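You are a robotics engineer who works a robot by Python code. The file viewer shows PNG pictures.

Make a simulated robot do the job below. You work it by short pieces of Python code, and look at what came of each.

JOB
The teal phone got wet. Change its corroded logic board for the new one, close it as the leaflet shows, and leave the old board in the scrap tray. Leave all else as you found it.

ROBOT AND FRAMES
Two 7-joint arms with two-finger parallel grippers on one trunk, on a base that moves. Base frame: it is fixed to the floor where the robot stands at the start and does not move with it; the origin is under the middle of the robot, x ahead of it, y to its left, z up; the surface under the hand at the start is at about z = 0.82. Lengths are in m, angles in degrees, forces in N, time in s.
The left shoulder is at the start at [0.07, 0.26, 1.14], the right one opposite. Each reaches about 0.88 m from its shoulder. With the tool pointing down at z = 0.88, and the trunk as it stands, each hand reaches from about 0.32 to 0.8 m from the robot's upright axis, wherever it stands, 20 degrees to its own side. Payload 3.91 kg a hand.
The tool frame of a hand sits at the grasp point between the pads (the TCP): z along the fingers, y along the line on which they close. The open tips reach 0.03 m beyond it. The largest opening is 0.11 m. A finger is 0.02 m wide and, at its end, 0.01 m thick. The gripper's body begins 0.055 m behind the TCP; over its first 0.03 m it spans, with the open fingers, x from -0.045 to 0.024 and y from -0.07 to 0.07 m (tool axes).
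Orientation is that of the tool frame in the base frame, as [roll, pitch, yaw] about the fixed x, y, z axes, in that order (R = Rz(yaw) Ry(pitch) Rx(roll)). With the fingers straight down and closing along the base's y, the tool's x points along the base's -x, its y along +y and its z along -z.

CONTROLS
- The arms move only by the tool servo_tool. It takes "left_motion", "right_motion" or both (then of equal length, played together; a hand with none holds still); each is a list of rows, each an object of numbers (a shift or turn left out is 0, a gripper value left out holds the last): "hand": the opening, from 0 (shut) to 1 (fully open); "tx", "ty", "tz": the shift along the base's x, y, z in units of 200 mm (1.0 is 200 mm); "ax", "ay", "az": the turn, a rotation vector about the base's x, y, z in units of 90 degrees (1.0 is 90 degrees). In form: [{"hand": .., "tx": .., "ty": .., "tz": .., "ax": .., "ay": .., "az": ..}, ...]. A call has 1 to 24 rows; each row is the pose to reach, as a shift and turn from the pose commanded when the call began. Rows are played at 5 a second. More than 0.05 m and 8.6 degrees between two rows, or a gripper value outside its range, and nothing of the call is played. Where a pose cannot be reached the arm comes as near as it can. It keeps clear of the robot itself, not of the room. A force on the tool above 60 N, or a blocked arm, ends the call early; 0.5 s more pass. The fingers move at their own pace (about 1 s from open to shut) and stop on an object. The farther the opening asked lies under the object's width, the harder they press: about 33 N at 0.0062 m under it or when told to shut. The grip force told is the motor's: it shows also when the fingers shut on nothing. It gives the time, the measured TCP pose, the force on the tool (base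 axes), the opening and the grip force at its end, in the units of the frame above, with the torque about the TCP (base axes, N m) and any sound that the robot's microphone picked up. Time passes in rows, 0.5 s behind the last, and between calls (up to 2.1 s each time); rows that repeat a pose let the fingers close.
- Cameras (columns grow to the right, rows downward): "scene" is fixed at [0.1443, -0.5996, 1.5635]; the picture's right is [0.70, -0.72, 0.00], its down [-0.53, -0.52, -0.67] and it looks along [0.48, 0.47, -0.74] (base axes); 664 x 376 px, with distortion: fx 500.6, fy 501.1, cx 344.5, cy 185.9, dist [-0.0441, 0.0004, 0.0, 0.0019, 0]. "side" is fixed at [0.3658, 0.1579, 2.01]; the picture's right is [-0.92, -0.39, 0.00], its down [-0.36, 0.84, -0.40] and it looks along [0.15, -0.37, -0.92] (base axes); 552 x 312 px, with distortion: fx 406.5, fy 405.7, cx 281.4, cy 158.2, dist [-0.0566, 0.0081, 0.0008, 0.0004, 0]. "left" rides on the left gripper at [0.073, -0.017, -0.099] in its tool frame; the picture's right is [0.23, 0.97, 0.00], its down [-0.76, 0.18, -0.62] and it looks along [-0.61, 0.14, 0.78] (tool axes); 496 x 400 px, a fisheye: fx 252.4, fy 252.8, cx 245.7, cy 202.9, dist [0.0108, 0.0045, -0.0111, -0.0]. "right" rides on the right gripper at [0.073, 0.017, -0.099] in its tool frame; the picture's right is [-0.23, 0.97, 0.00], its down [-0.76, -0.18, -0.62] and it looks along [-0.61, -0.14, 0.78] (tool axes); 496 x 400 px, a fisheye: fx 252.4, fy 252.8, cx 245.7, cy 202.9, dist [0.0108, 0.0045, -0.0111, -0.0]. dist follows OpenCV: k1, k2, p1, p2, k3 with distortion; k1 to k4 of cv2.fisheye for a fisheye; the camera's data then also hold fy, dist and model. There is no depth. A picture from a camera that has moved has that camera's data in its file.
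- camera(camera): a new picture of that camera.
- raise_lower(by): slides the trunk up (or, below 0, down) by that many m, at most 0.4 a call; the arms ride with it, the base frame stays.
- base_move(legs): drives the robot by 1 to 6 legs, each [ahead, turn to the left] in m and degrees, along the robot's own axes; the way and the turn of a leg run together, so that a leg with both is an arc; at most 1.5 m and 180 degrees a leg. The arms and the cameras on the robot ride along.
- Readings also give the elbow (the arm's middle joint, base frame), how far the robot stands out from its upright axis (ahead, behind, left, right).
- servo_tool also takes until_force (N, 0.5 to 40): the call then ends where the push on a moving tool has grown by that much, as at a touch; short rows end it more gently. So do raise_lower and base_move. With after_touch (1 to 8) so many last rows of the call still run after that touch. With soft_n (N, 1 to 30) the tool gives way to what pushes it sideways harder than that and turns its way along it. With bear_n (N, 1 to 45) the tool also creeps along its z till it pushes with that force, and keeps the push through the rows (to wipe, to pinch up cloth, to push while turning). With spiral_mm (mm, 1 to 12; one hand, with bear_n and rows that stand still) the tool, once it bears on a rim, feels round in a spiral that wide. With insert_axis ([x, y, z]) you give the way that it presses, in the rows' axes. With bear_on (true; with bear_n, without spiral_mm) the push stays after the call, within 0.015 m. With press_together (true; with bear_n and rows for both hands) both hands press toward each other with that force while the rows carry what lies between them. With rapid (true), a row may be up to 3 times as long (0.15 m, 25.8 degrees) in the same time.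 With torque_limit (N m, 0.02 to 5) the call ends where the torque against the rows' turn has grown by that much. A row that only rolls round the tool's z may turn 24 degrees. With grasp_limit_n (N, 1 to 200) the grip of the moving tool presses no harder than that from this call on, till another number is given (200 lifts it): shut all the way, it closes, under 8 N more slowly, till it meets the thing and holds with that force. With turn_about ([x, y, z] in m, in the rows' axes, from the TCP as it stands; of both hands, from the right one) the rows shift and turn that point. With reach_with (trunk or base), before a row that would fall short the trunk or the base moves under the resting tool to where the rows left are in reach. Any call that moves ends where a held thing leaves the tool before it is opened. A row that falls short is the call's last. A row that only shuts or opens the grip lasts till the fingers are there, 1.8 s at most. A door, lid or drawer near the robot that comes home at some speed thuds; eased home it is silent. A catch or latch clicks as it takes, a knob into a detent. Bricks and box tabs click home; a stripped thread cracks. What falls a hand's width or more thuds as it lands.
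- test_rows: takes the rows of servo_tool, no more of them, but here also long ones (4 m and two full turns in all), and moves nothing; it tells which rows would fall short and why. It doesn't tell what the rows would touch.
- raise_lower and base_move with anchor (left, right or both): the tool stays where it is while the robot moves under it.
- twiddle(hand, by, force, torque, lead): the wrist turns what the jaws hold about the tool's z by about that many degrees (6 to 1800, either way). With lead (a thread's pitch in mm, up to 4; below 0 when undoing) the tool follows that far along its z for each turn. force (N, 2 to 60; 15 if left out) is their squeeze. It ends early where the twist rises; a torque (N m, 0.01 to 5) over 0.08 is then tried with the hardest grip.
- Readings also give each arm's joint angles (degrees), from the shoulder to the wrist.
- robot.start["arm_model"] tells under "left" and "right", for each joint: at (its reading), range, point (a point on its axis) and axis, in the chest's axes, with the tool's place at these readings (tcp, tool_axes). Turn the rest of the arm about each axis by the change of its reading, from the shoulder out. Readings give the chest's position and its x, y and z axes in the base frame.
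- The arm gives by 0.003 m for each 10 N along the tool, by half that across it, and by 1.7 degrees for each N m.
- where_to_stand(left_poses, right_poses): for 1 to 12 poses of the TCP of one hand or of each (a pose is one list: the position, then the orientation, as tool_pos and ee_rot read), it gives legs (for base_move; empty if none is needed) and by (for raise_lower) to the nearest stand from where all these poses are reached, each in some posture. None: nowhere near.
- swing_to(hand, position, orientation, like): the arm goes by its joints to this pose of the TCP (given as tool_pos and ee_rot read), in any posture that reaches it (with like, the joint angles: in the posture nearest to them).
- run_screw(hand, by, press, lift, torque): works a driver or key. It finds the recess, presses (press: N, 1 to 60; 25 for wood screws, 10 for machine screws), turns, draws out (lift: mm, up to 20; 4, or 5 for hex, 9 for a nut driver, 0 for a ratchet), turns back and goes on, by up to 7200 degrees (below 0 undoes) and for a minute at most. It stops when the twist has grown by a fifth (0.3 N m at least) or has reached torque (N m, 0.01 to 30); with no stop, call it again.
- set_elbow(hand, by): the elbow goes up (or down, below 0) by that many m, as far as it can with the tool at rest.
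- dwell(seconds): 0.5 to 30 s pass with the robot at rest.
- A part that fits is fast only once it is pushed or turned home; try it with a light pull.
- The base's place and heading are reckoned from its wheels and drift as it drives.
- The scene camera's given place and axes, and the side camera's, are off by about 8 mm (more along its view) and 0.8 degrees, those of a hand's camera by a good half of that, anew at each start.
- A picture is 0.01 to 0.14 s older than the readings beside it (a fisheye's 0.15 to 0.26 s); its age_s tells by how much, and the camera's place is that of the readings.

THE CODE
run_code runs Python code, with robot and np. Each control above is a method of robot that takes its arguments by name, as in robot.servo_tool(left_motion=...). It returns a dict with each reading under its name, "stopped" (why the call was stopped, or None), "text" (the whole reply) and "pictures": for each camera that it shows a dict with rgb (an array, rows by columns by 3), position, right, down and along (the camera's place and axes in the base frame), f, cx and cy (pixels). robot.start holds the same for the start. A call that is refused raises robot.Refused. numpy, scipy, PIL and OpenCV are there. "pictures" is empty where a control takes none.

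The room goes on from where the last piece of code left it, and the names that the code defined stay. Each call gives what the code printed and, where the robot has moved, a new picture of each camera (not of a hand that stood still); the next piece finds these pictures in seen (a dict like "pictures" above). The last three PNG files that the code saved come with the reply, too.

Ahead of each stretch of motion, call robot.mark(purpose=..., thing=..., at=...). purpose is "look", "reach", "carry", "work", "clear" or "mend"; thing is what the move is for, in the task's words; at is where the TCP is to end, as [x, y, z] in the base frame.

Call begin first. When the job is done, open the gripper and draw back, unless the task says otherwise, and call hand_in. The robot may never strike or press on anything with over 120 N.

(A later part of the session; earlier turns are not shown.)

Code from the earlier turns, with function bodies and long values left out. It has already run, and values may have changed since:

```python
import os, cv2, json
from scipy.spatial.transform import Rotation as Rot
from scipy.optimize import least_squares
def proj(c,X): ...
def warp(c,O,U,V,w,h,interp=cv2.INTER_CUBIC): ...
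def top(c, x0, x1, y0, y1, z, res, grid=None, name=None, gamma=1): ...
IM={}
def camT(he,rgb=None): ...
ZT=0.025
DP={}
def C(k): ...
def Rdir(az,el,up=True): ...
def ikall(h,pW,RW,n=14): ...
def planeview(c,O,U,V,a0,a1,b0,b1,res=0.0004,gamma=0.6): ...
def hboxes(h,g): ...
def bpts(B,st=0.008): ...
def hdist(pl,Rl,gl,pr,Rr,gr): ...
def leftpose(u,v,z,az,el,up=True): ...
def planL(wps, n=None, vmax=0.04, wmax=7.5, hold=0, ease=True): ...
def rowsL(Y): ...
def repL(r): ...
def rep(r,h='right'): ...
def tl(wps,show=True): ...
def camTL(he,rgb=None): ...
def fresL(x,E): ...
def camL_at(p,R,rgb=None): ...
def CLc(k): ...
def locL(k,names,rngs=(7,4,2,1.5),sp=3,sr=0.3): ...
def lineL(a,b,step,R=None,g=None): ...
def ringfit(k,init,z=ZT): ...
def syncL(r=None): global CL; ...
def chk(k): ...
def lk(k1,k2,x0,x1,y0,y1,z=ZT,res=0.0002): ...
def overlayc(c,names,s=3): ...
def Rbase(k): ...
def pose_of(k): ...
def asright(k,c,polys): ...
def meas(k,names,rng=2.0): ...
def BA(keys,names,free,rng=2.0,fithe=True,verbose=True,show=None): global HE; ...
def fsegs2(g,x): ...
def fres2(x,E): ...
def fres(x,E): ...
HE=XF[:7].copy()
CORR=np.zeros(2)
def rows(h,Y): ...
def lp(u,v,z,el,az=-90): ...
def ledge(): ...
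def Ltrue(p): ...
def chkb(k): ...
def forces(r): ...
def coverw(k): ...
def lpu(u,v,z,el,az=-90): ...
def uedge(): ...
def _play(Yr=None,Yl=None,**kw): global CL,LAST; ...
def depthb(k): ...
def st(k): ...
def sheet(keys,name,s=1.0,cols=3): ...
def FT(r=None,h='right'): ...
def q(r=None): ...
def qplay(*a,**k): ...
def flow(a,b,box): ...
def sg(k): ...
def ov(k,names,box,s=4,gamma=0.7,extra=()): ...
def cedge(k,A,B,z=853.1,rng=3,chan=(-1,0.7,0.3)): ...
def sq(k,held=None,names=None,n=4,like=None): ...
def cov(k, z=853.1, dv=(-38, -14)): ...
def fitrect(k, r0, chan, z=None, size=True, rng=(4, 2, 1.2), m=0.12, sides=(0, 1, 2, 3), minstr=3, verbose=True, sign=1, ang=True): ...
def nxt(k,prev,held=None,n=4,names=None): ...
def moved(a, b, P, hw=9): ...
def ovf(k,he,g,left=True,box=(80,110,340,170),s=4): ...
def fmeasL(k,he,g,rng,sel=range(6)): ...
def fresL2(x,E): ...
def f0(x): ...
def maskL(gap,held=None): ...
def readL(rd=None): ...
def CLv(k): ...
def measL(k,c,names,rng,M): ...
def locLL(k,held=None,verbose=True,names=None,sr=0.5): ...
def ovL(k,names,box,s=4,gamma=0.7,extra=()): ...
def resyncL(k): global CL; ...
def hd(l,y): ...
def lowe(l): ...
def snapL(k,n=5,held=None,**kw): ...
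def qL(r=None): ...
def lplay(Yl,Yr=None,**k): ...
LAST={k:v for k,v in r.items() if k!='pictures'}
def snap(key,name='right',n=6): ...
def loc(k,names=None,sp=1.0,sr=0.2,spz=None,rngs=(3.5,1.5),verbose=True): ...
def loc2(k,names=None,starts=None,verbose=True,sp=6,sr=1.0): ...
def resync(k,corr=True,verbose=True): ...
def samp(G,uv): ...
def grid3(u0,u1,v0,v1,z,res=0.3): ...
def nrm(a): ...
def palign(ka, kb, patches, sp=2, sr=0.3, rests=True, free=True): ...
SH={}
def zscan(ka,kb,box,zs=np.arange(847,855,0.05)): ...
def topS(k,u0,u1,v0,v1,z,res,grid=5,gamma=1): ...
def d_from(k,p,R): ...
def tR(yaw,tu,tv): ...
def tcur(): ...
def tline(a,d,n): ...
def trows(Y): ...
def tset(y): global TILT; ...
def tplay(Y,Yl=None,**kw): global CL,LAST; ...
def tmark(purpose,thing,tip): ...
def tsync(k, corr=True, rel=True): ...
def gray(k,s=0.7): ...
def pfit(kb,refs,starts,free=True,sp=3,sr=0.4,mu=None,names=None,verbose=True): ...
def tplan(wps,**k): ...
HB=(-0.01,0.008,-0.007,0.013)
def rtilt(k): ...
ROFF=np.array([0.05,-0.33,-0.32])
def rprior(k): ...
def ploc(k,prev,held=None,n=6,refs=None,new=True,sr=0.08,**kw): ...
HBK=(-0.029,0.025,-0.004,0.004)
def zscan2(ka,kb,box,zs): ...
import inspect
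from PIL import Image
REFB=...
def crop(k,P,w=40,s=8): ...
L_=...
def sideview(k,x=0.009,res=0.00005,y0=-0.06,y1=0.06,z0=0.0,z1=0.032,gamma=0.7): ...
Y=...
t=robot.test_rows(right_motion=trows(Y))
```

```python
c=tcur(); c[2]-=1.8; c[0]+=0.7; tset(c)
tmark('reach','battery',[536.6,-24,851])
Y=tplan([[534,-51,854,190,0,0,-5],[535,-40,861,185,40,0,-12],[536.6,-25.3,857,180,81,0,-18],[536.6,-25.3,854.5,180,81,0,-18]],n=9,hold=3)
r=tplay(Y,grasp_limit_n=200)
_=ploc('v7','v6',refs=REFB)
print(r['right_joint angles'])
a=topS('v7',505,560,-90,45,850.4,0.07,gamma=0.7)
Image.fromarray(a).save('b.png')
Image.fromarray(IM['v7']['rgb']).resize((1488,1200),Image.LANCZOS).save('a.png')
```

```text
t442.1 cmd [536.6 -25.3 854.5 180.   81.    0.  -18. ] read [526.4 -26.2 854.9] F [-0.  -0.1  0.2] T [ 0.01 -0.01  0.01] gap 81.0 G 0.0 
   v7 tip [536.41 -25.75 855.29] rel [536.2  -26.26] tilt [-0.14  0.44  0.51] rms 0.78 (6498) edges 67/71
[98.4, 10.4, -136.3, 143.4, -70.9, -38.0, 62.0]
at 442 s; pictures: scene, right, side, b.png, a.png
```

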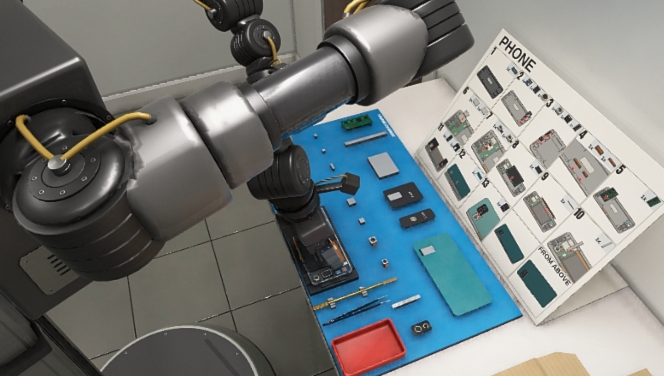

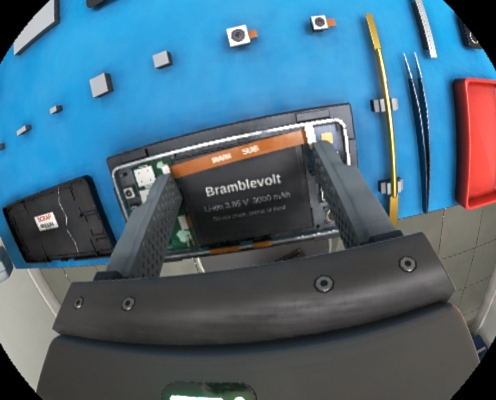

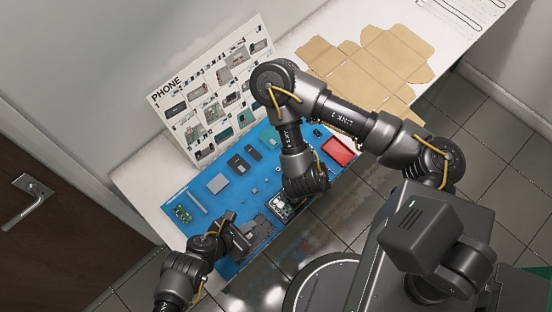

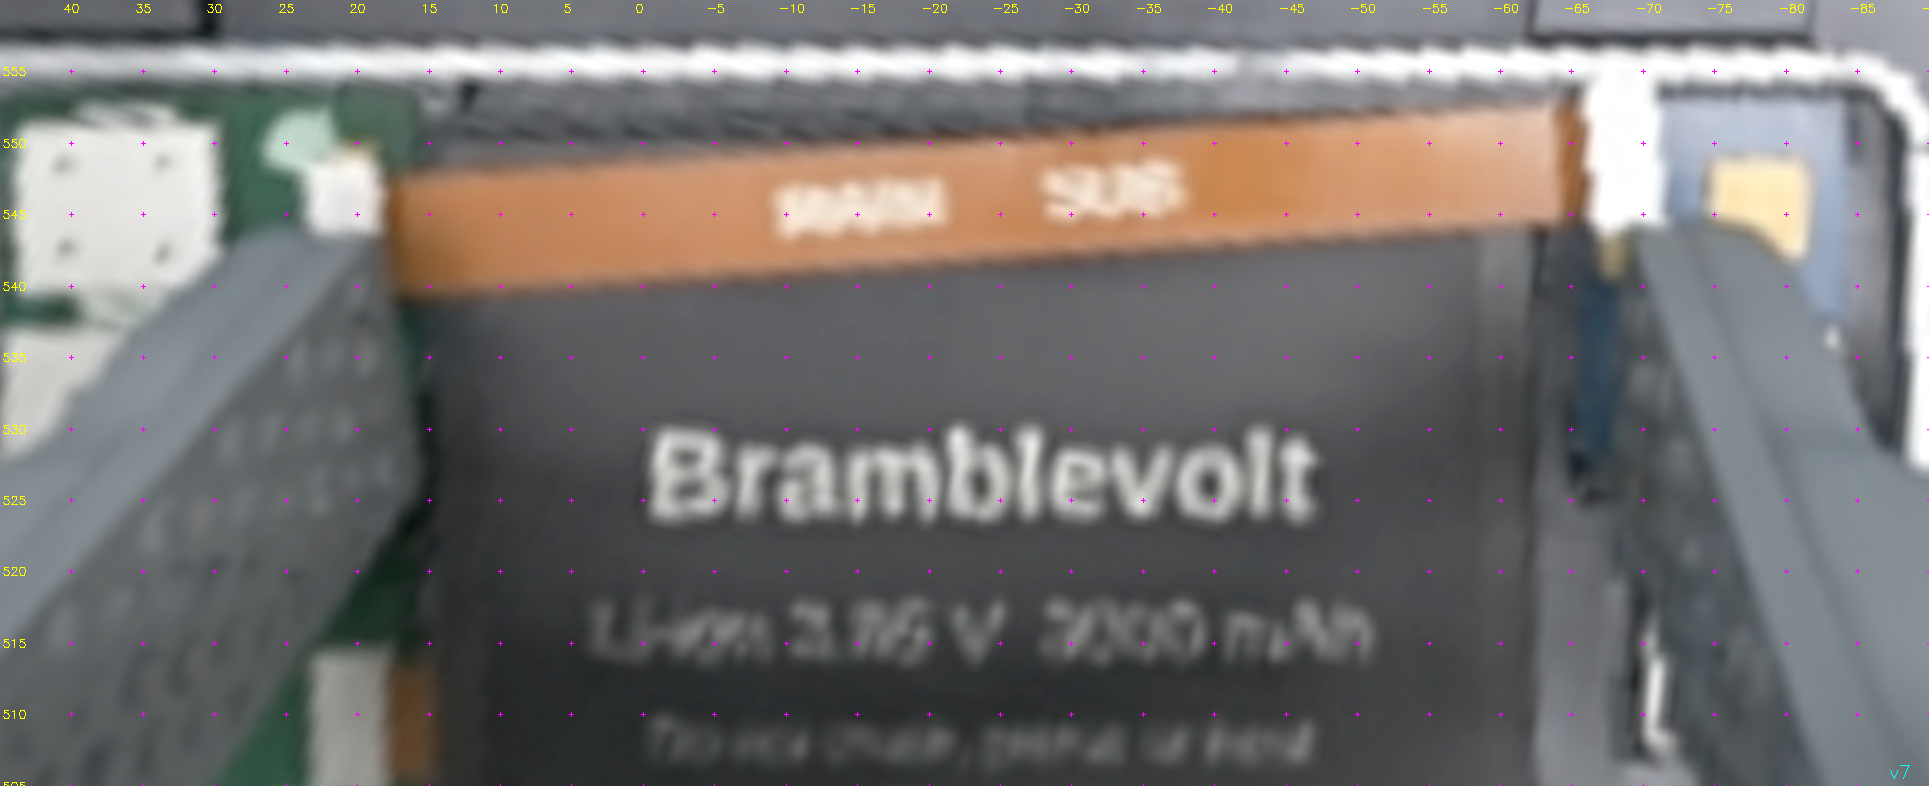

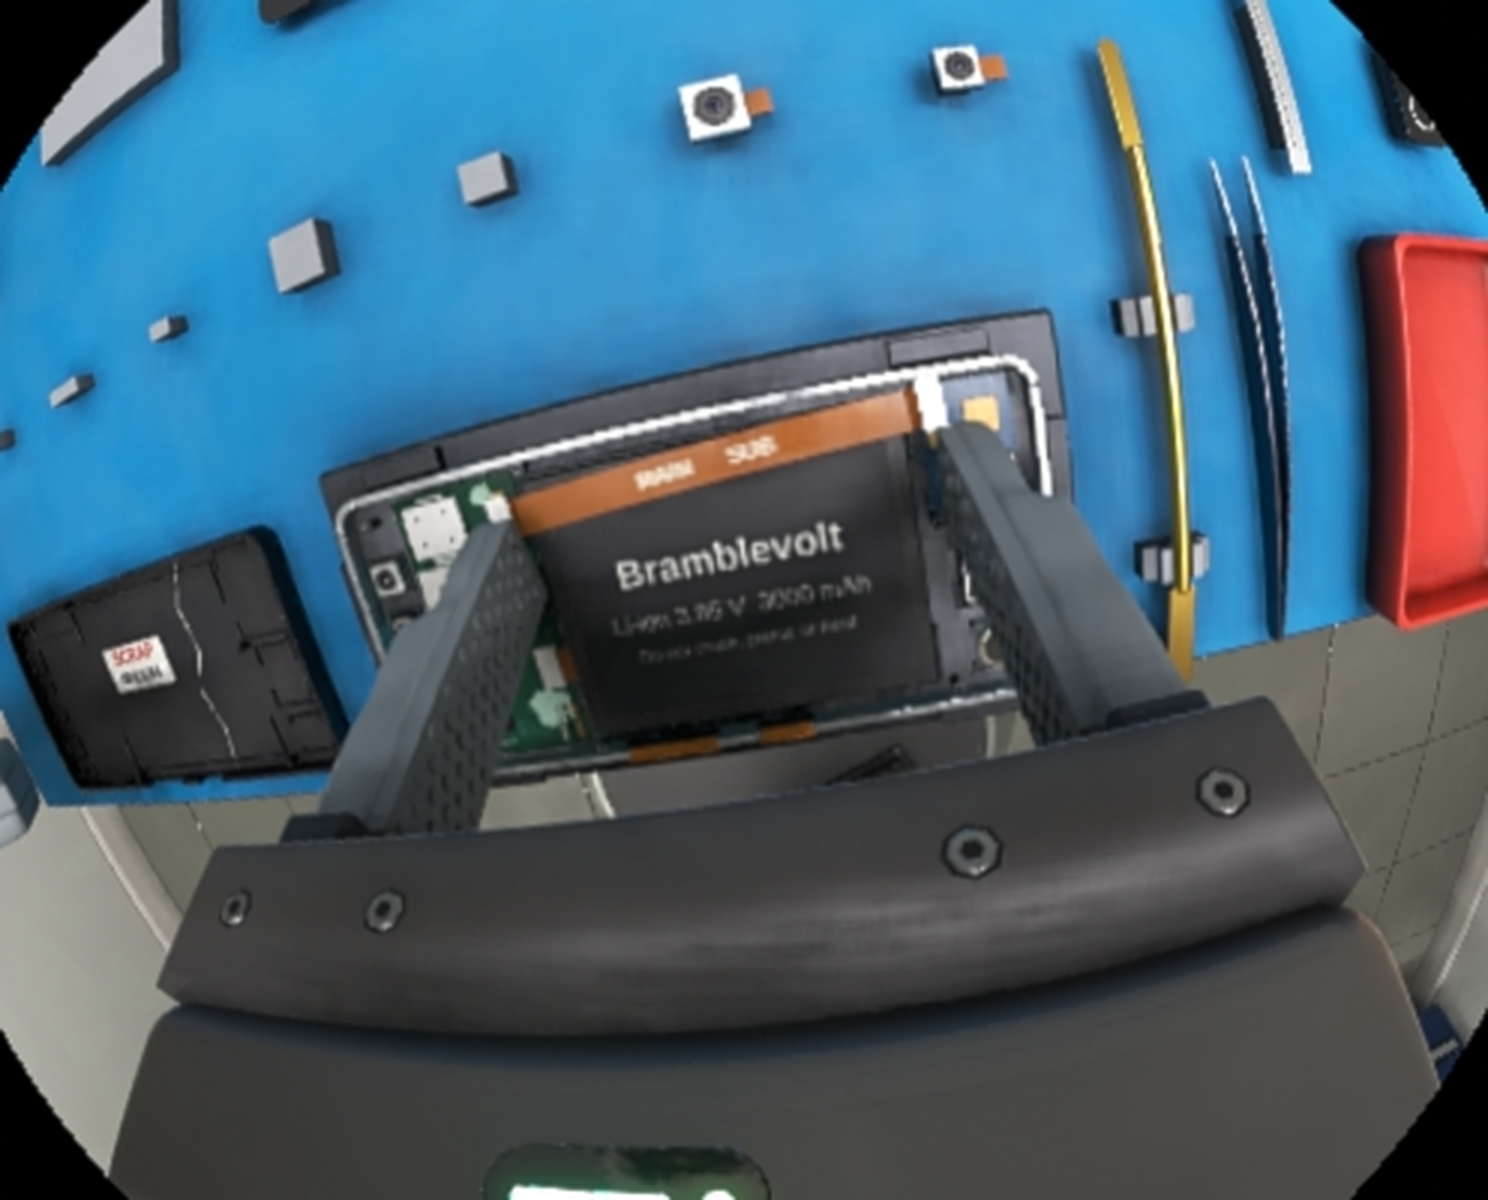

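```python
def enh(im,lo=None,hi=None):
    g=im.astype(float); lo=np.percentile(g,1) if lo is None else lo; hi=np.percentile(g,90) if hi is None else hi
    return np.clip((g-lo)/(hi-lo)*255,0,255).astype(np.uint8)
snap('v7b',n=16); DP['v7b']=DP['v7']; SH['v7b']=SH['v7']; IM['v7b']['held']=None
a=enh(topS('v7b',512,552,-85,-55,851.2,0.04,gamma=1),20,140)
b=enh(topS('v7b',512,552,5,35,851.2,0.04,gamma=1),20,140)
Image.fromarray(np.hstack([b,a])).save('a.png')
a=enh(topS('q1',512,552,-85,-55,851.1,0.04,gamma=1),20,200)
b=enh(topS('v3',512,552,-85,-55,851.5,0.04,gamma=1),20,140)
Image.fromarray(np.hstack([b,a])).save('b.png')
```

```text
at 442 s; pictures: a.png, b.png
```

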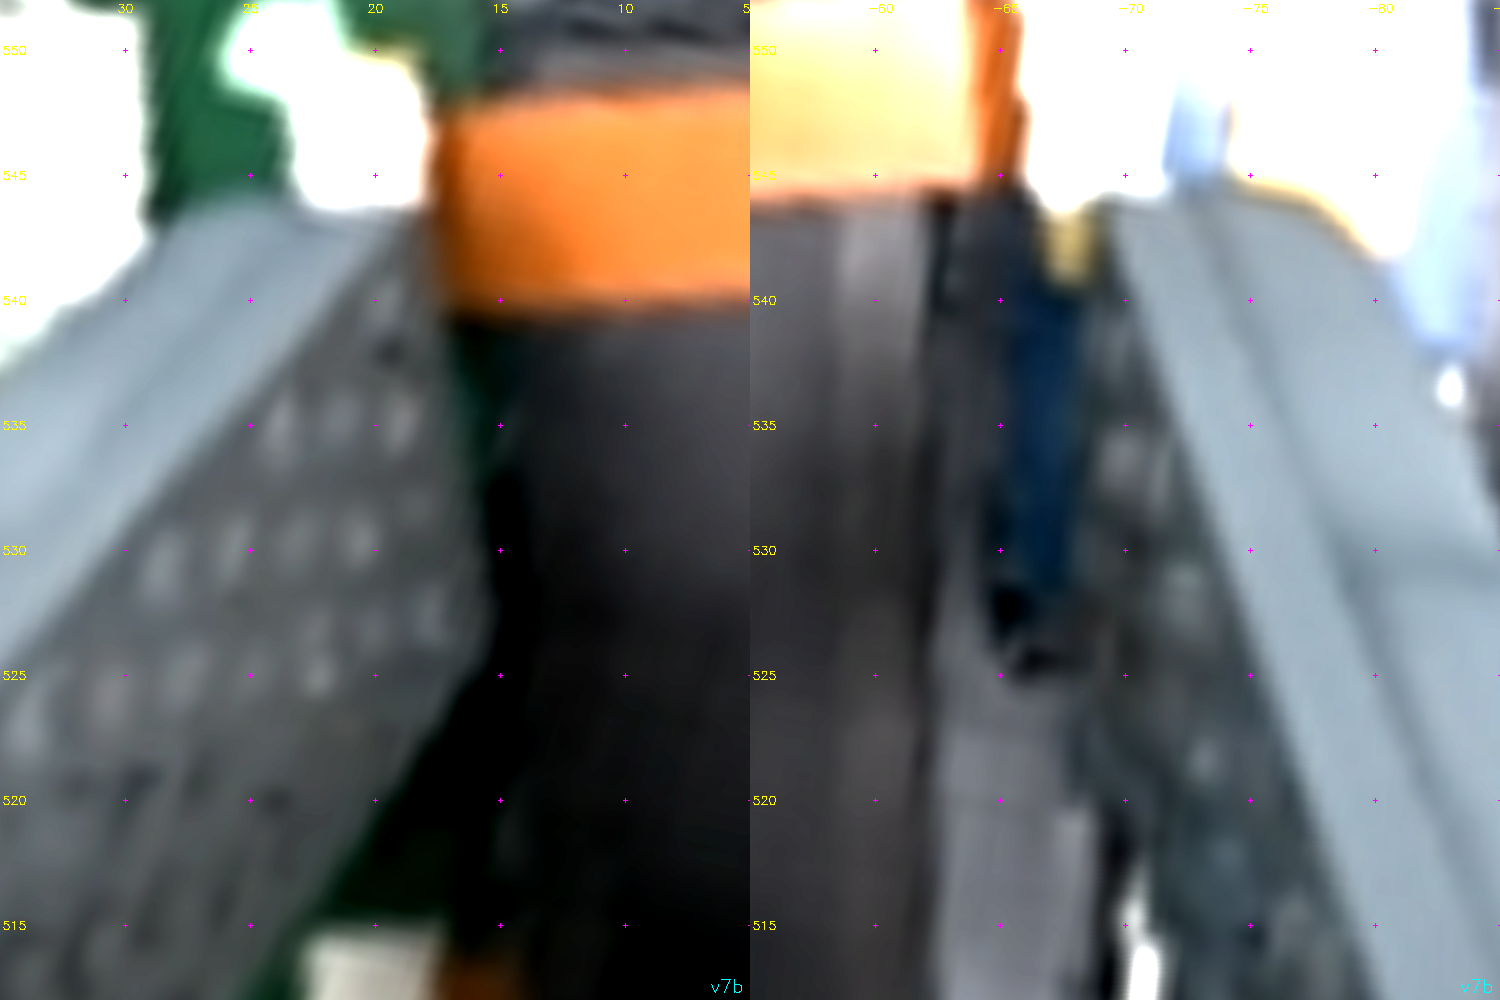

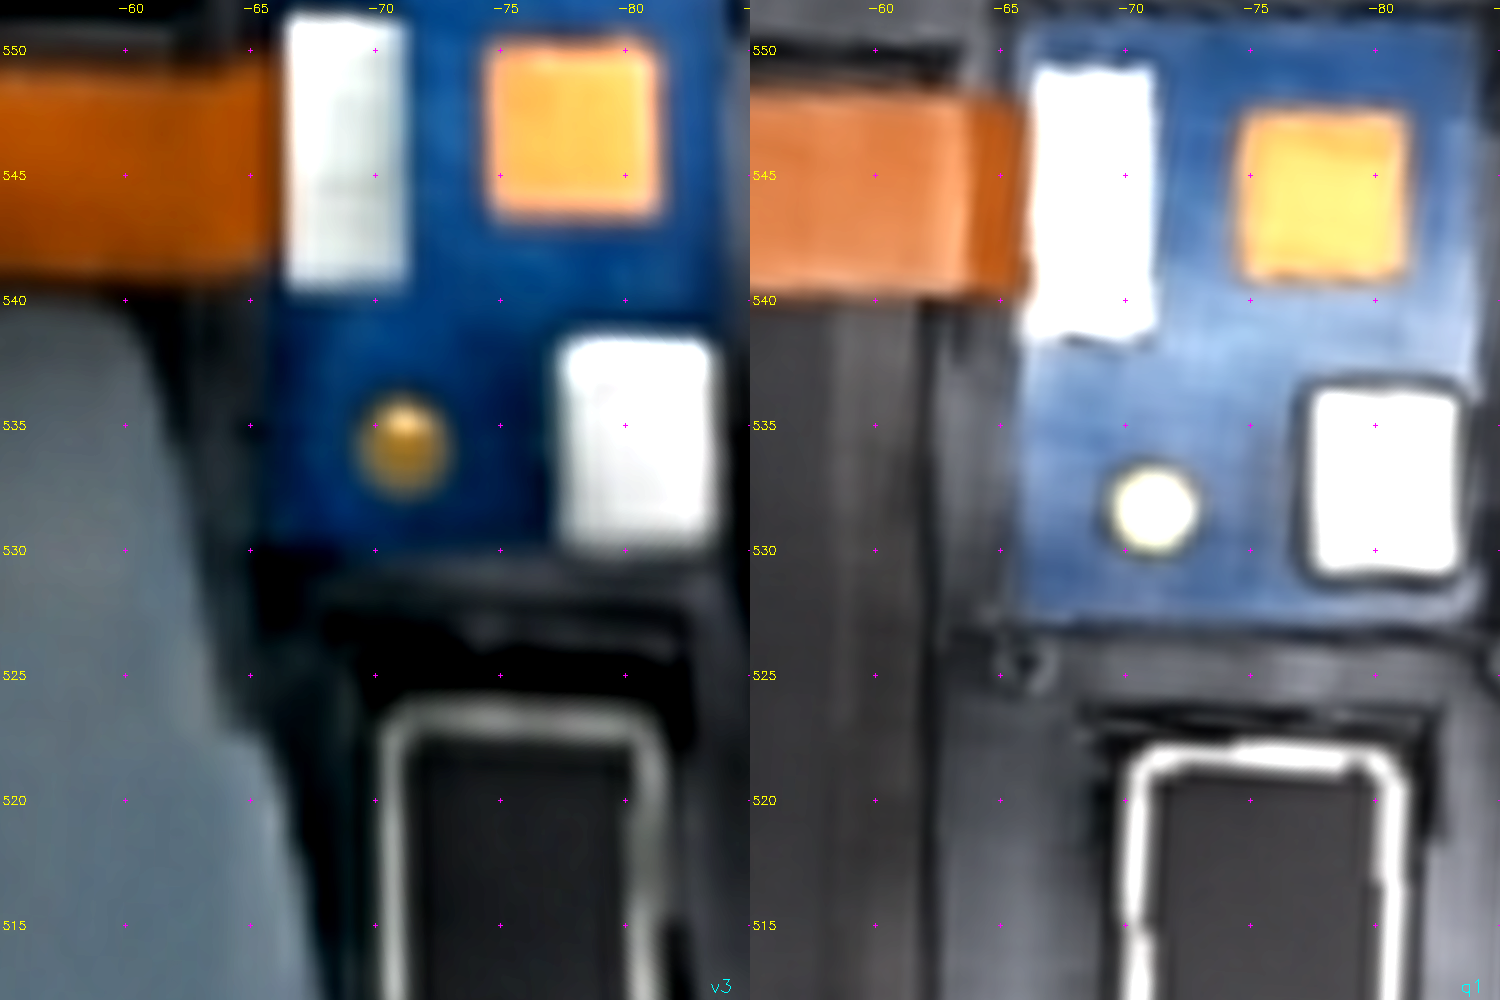

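```python
REFC=[('v7b',(521,531,-45,0,850.4)),('v7b',(503,519,-45,2,850.4)),('v7b',(540,552,30,45,850.4)),('v7b',(541,549,-82,-74,848.0))]
tsync('v7',corr=False)
CORR[:]=[0.14,0]
Y=tplan([[537.2,-25.2,853.6],[537.2,-25.2,850.2]],n=5,hold=2)
r=tplay(Y)
_=ploc('v8','v7',refs=REFC)
a=enh(topS('v8',512,552,-85,-55,850.2,0.04,gamma=1),20,140)
b=enh(topS('v8',512,552,5,35,850.2,0.04,gamma=1),20,140)
Image.fromarray(np.hstack([b,a])).save('a.png')
```

```text
sync [-0.4  -0.96  0.79] corr [0. 0.]
t443.6 cmd [537.2 -25.2 850.2 180.   81.    0.  -18. ] read [529.3 -25.1 849.8] F [-0.4  0.3  2.6] T [-0.02 -0.01  0.01] gap 80.9 G 0.0 
   v8 tip [538.13 -24.54 851.26] rel [537.88 -25.21] tilt [-0.13  0.7   0.56] rms 0.32 (8339) edges 67/72
at 444 s; pictures: scene, right, side, a.png
```

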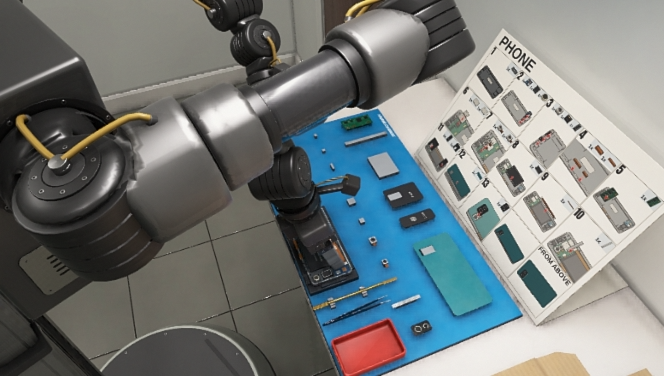

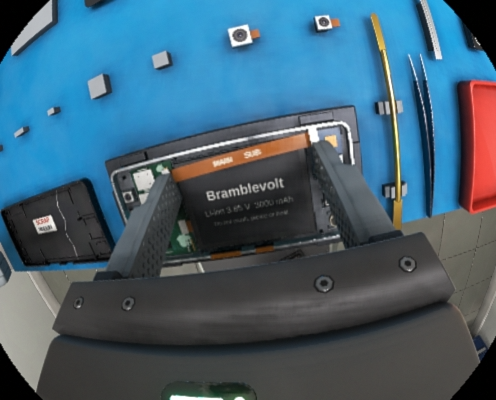

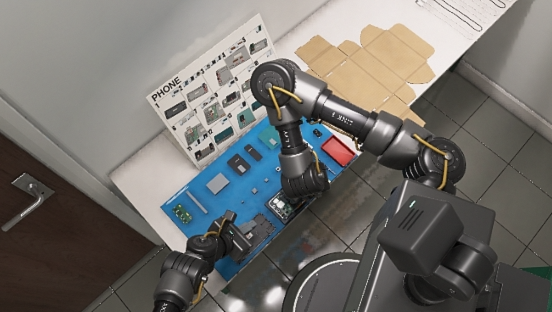

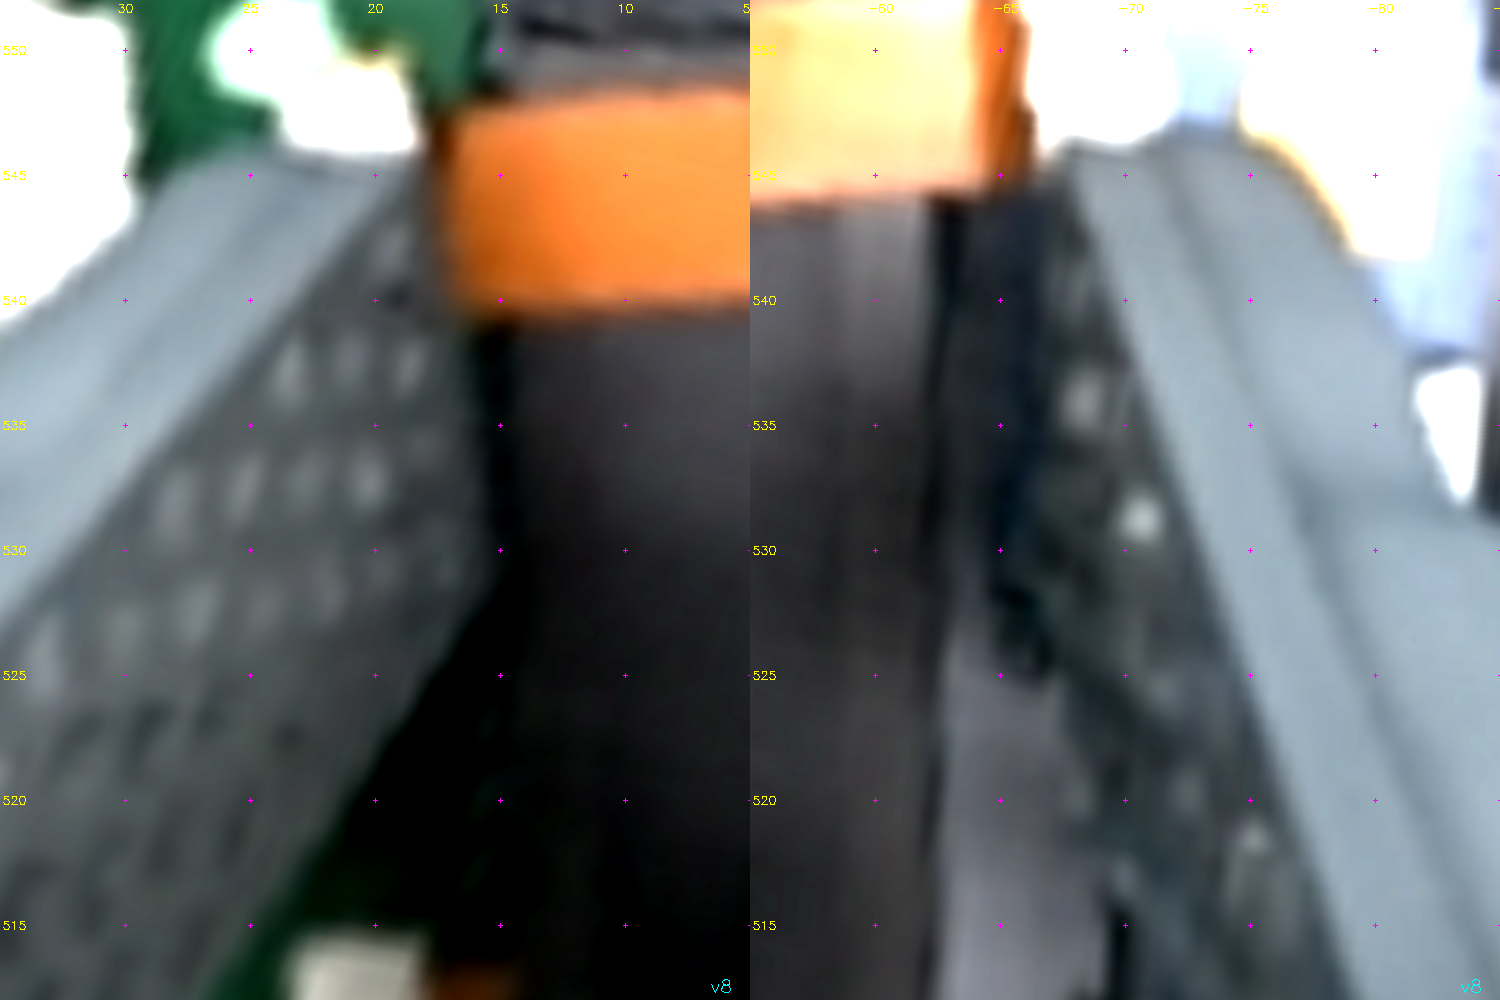

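```python
Y=np.array([[537.0,-24.6,850.4,180,73,0,-18],[537.0,-23.9,850.4,180,73,0,-18]]+[[537.0,-23.8,850.3,180,73,0,-18]]*4)
r=tplay(Y,grasp_limit_n=12)
_=ploc('v9','v8',refs=REFC)
a=enh(topS('v9',512,552,-85,-55,850.2,0.04,gamma=1),20,140)
b=enh(topS('v9',512,552,5,35,850.2,0.04,gamma=1),20,140)
Image.fromarray(np.hstack([b,a])).save('a.png')
```

```text
t445.7 cmd [537.  -23.8 850.3 180.   73.    0.  -18. ] read [528.6 -22.9 849.9] F [0.6 1.3 3.5] T [-0.01 -0.02 -0.03] gap 77.5 G 9.6 
   v9 tip [538.04 -23.22 851.26] rel [537.8  -23.74] tilt [-0.07  0.68  0.5 ] rms 0.29 (8511) edges 67/73
at 446 s; pictures: scene, right, side, a.png
```

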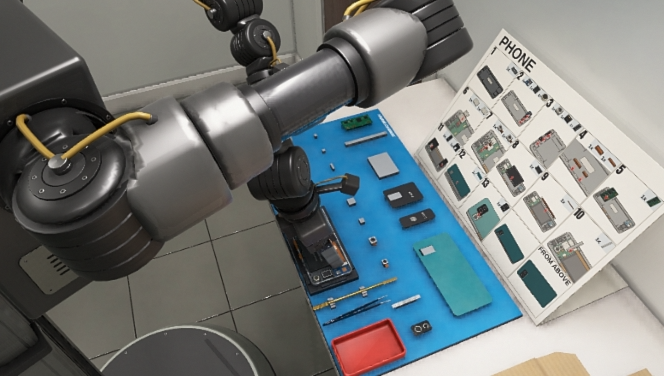

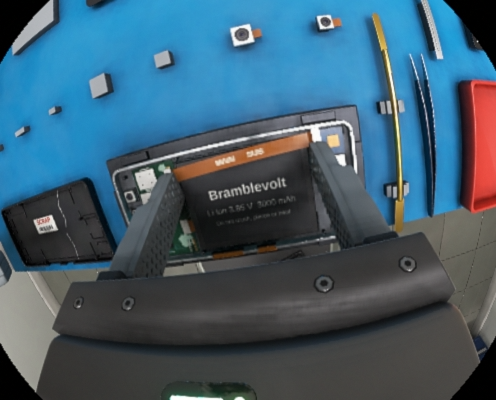

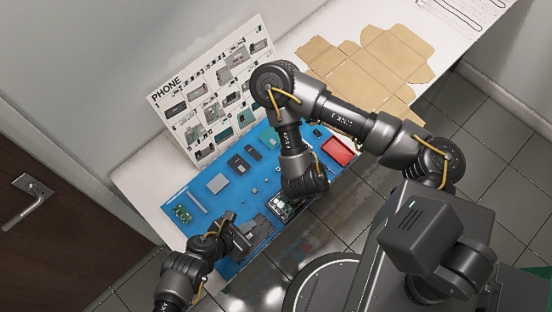

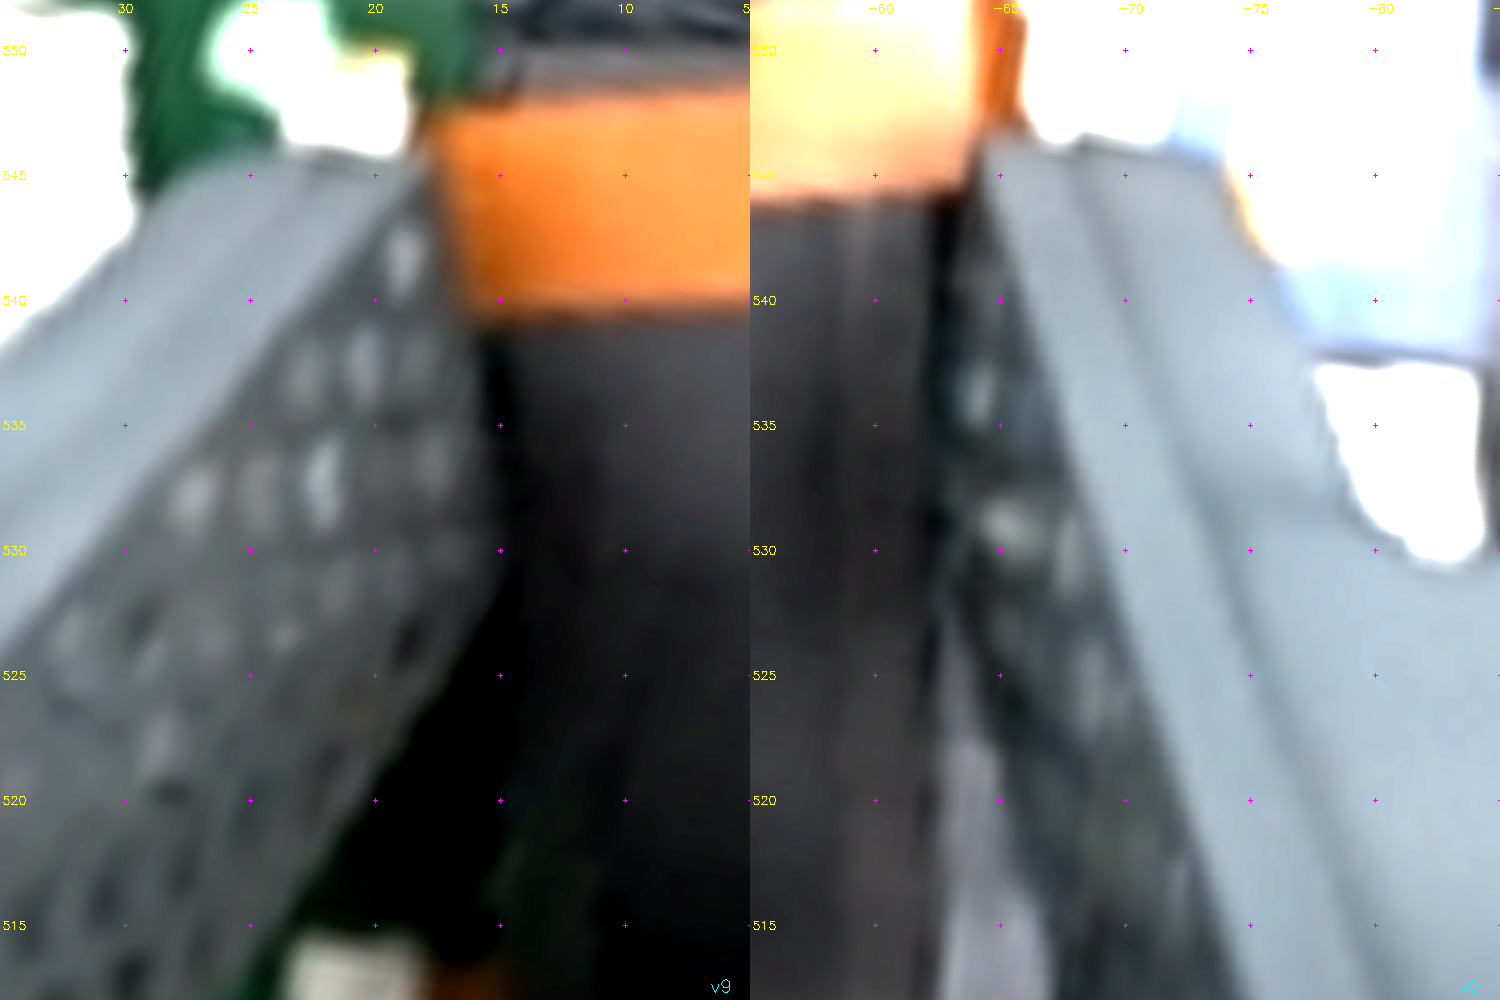

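```python
def tfromR(tip,R,gap,y0=None):
    y0=tcur()[[3,5,6]] if y0 is None else y0
    s=least_squares(lambda y:Rot.from_matrix(tR(*y)@R.T).as_rotvec()*100,y0)
    return np.r_[tip,s.x[0],gap,s.x[1],s.x[2]]
def trot(row,rv,pivot=None,d=(0,0,0)):
    row=np.array(row,float); Q=Rot.from_rotvec(np.radians(rv)).as_matrix(); pivot=row[:3] if pivot is None else np.array(pivot,float)
    return tfromR(pivot+Q@(row[:3]-pivot)+np.array(d,float),Q@tR(row[3],row[5],row[6]),row[4],row[[3,5,6]])
tmark('work','battery: lever it out of its clips',[537,-24,851])
B0=tcur()
Y=[trot(B0,[-0.2,0,0],d=[0,0,-1.3]),trot(B0,[-0.6,0,0],d=[0,0,-2.2]),trot(B0,[-1.0,0,0],d=[0,0,-2.4]),trot(B0,[-1.3,0,0],d=[0,0,-2.4])]+[trot(B0,[-1.55,0,0],d=[0,0,-2.4])]*3
r=tplay(Y)
_=ploc('v10','v9',refs=REFC)
Image.fromarray(topS('v10',480,560,-95,65,850.4,0.085,gamma=0.7)).save('a.png')
```

```text
t447.4 cmd [537.  -23.8 847.9 180.2  73.   -1.5 -18. ] read [527.8 -22.2 849.6] F [ 2.1 -3.  10.4] T [ 0.36 -0.06 -0.1 ] gap 77.4 G 10.1 
   v10 tip [537.75 -23.05 851.48] rel [537.74 -23.7 ] tilt [0.76 0.76 0.4 ] rms 0.30 (8539) edges 68/74
at 447 s; pictures: scene, side, a.png
```

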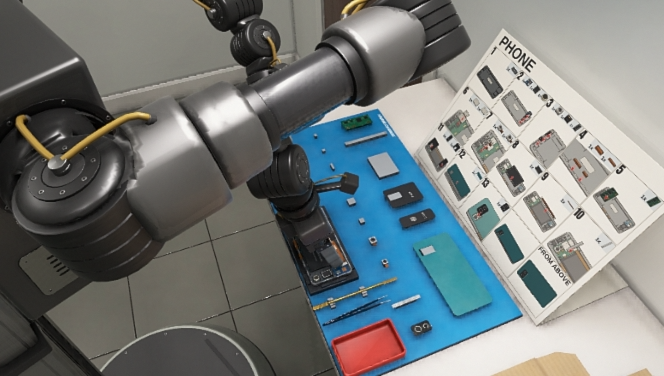

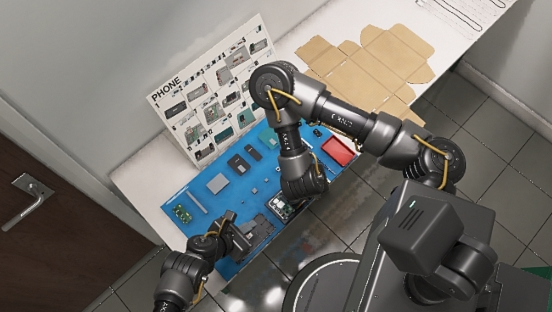

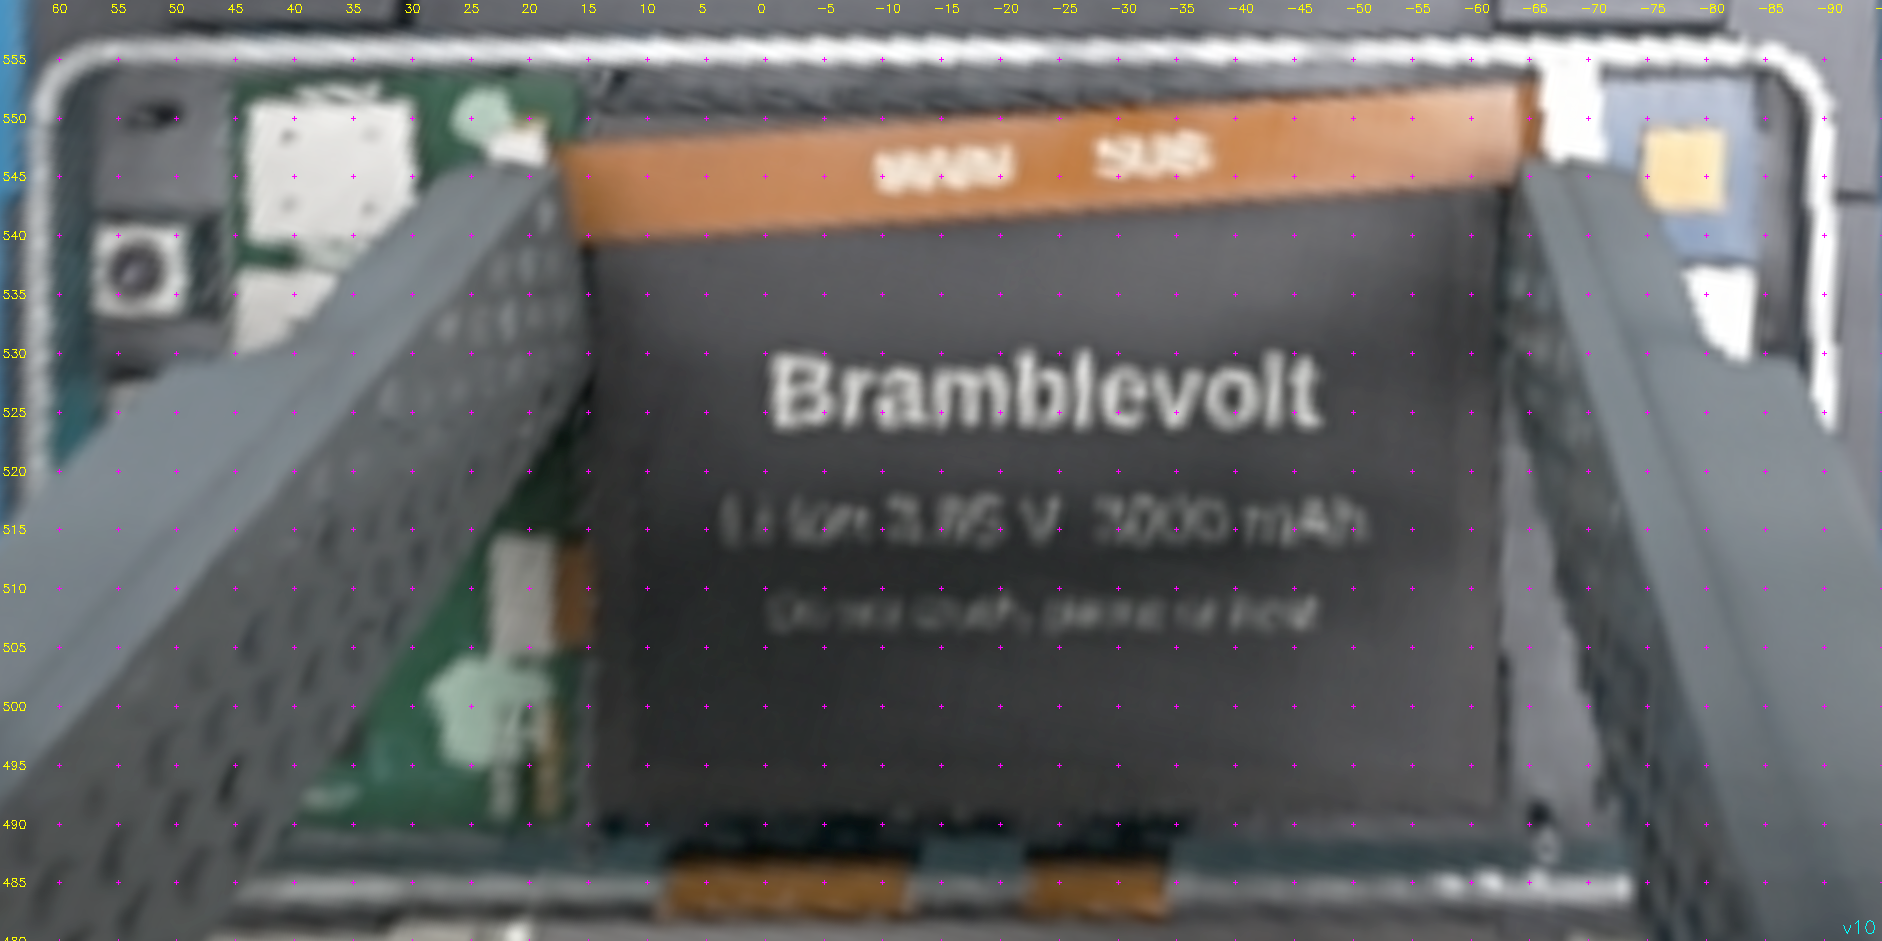

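```python
Y=[trot(B0,[-1.9,0,0],d=[0.2,0,-2.4]),trot(B0,[-2.3,0,0],d=[0.3,-0.2,-2.4])]+[trot(B0,[-2.7,0,0],d=[0.4,-0.4,-2.4])]*3
r=tplay(Y)
_=ploc('v11','v10',refs=REFC[2:]+[('v7b',(493,503,20,30,848.3))])
Image.fromarray(topS('v11',480,560,-95,65,850.4,0.085,gamma=0.7)).save('a.png')
```

```text
t448.7 cmd [537.4 -24.2 847.9 180.4  73.   -2.6 -18. ] read [528.  -21.9 850.3] F [ 0.8 -2.8 12.5] T [ 0.48 -0.03 -0.05] gap 77.5 G 10.0 
   v11 tip [537.41 -23.11 851.93] rel [537.64 -23.64] tilt [ 0.98 -0.06  0.32] rms 0.17 (1581) edges 70/74
at 449 s; pictures: scene, side, a.png
```

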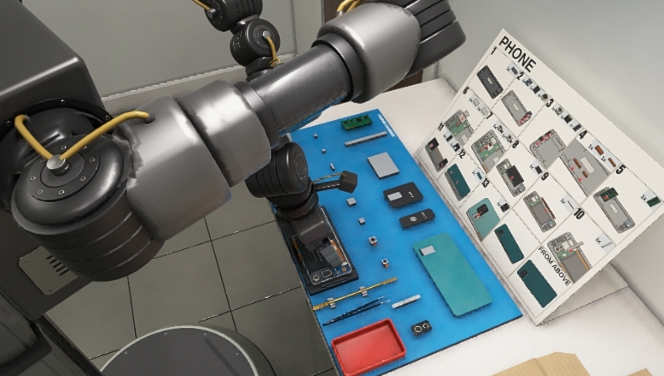

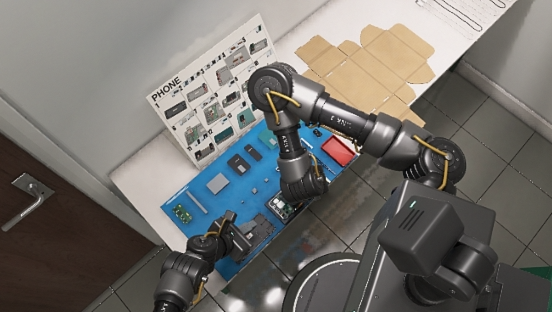

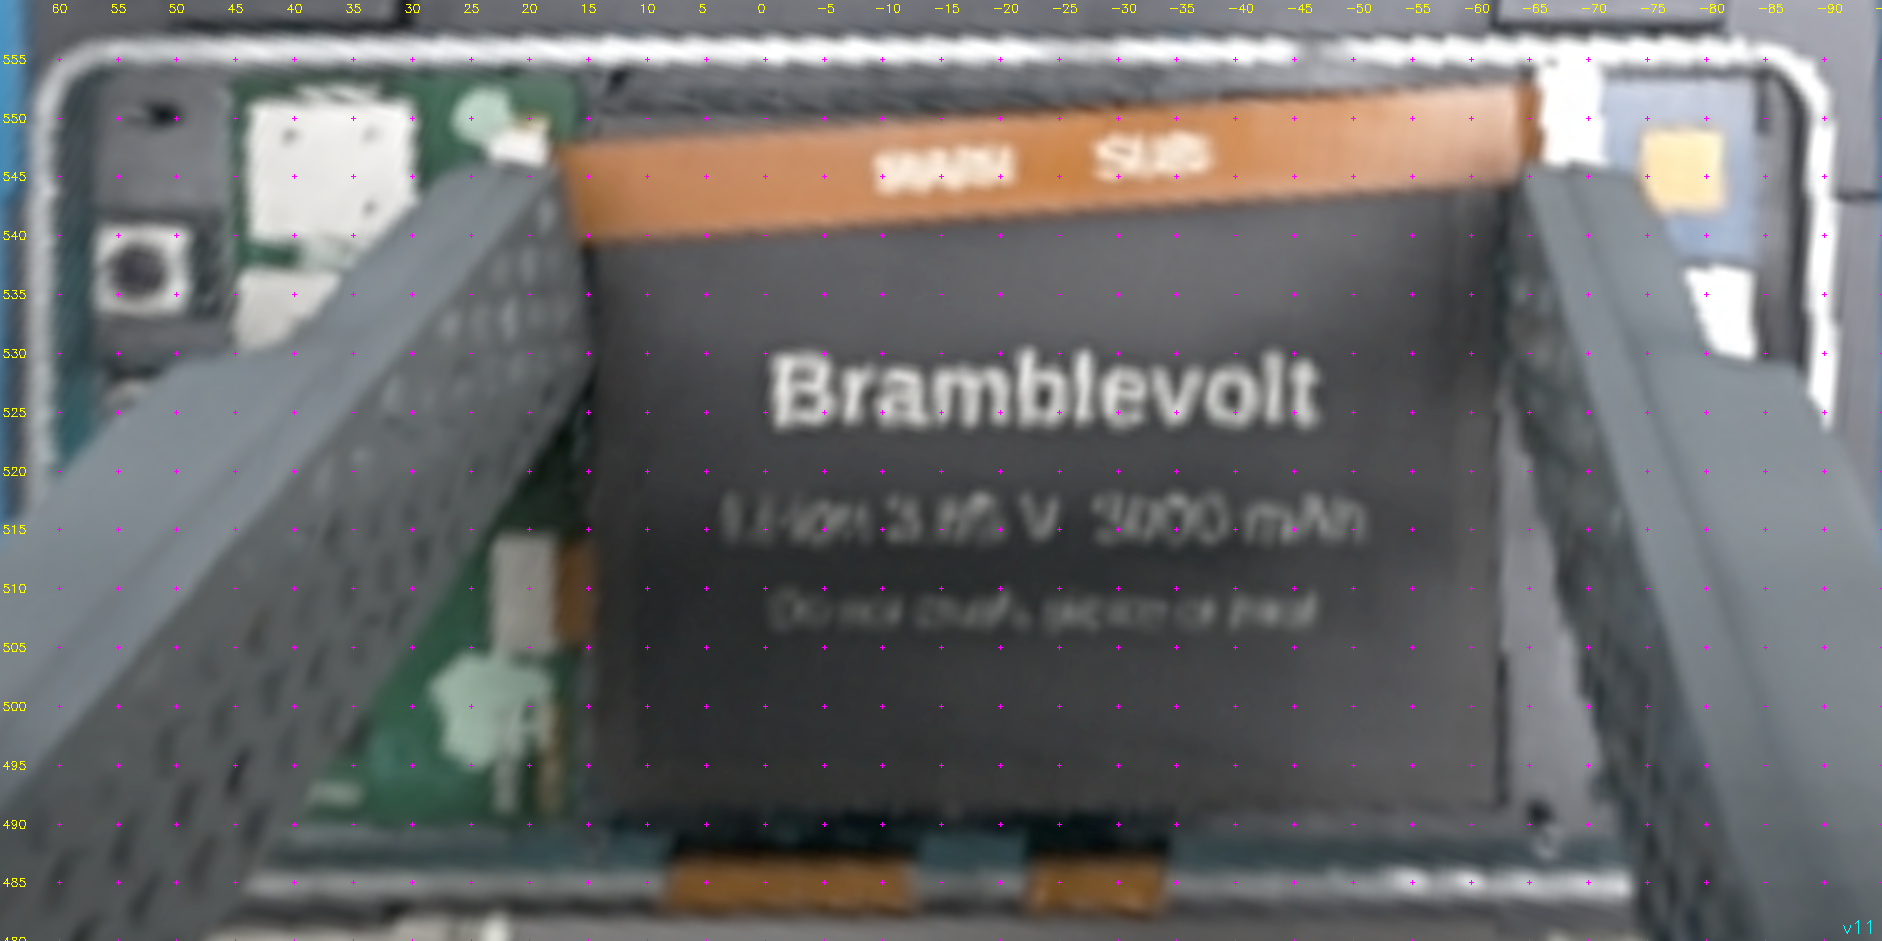

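```python
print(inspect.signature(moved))
def shift2(ka,kb,box,z,res=0.15):
    # shift of a patch between two pictures, in the world plane z (mm)
    A=[]
    for k in (ka,kb):
        A.append(cv2.cvtColor(top(C(k),box[0]/1000,box[1]/1000,box[2]/1000,box[3]/1000,z/1000,res/1000),cv2.COLOR_RGB2GRAY).astype(np.float32))
    W=np.eye(2,3,dtype=np.float32)
    try: cc,W=cv2.findTransformECC(A[0],A[1],W,cv2.MOTION_TRANSLATION,(3,100,1e-6),None,5)
    except Exception as e: return None
    return (round(-W[1,2]*res,2),round(-W[0,2]*res,2),round(cc,3))
def rawshift(ka,kb,P,w=10):
    uv=proj(C(ka),np.array([P])/1000)[0]; x,y=int(uv[0]),int(uv[1])
    A=[cv2.cvtColor(IM[k]['rgb'],cv2.COLOR_RGB2GRAY).astype(np.float32)[y-w:y+w,x-w:x+w] for k in (ka,kb)]
    W=np.eye(2,3,dtype=np.float32)
    try: cc,W=cv2.findTransformECC(A[0],A[1],W,cv2.MOTION_TRANSLATION,(3,100,1e-6),None,3)
    except Exception as e: return None
    pr=proj(C(kb),np.array([P])/1000)[0]-uv
    return W[:,2].round(2),pr.round(2),round(cc,3)
for nm,P in dict(B=(527,-4,850.4),t=(527,-42,850.4),mAh=(515,-46,850.4),Li=(515,-1,850.4),SUB=(546,-33,851),MAIN=(545,-15,851),chip=(546,-79,848.5),shield=(546,40,850.4),fcam=(537,53,850),btn=(485,-28,851),s3=(616,10,841),cam=(615.7,-39.6,845),cam2=(615.6,-88,845)).items():
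    print(nm,rawshift('v9','v11',P))
```

```text
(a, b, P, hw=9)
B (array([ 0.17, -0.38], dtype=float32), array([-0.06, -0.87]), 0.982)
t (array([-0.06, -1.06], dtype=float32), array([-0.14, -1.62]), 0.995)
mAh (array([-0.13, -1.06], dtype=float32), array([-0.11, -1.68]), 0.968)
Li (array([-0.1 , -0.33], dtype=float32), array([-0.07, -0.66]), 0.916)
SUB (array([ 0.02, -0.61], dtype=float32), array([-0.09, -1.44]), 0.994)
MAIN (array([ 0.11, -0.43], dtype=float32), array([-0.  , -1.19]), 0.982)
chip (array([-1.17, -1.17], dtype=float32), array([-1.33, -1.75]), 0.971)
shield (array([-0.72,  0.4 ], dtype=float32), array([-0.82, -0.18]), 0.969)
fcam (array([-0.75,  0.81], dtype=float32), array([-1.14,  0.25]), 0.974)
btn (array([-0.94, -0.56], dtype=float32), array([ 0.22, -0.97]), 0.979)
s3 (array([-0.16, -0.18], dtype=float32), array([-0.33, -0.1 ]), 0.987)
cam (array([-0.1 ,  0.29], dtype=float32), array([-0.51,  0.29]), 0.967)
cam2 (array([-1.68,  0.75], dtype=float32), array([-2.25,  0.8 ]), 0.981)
at 449 s; pictures: none, as the robot has not moved
```

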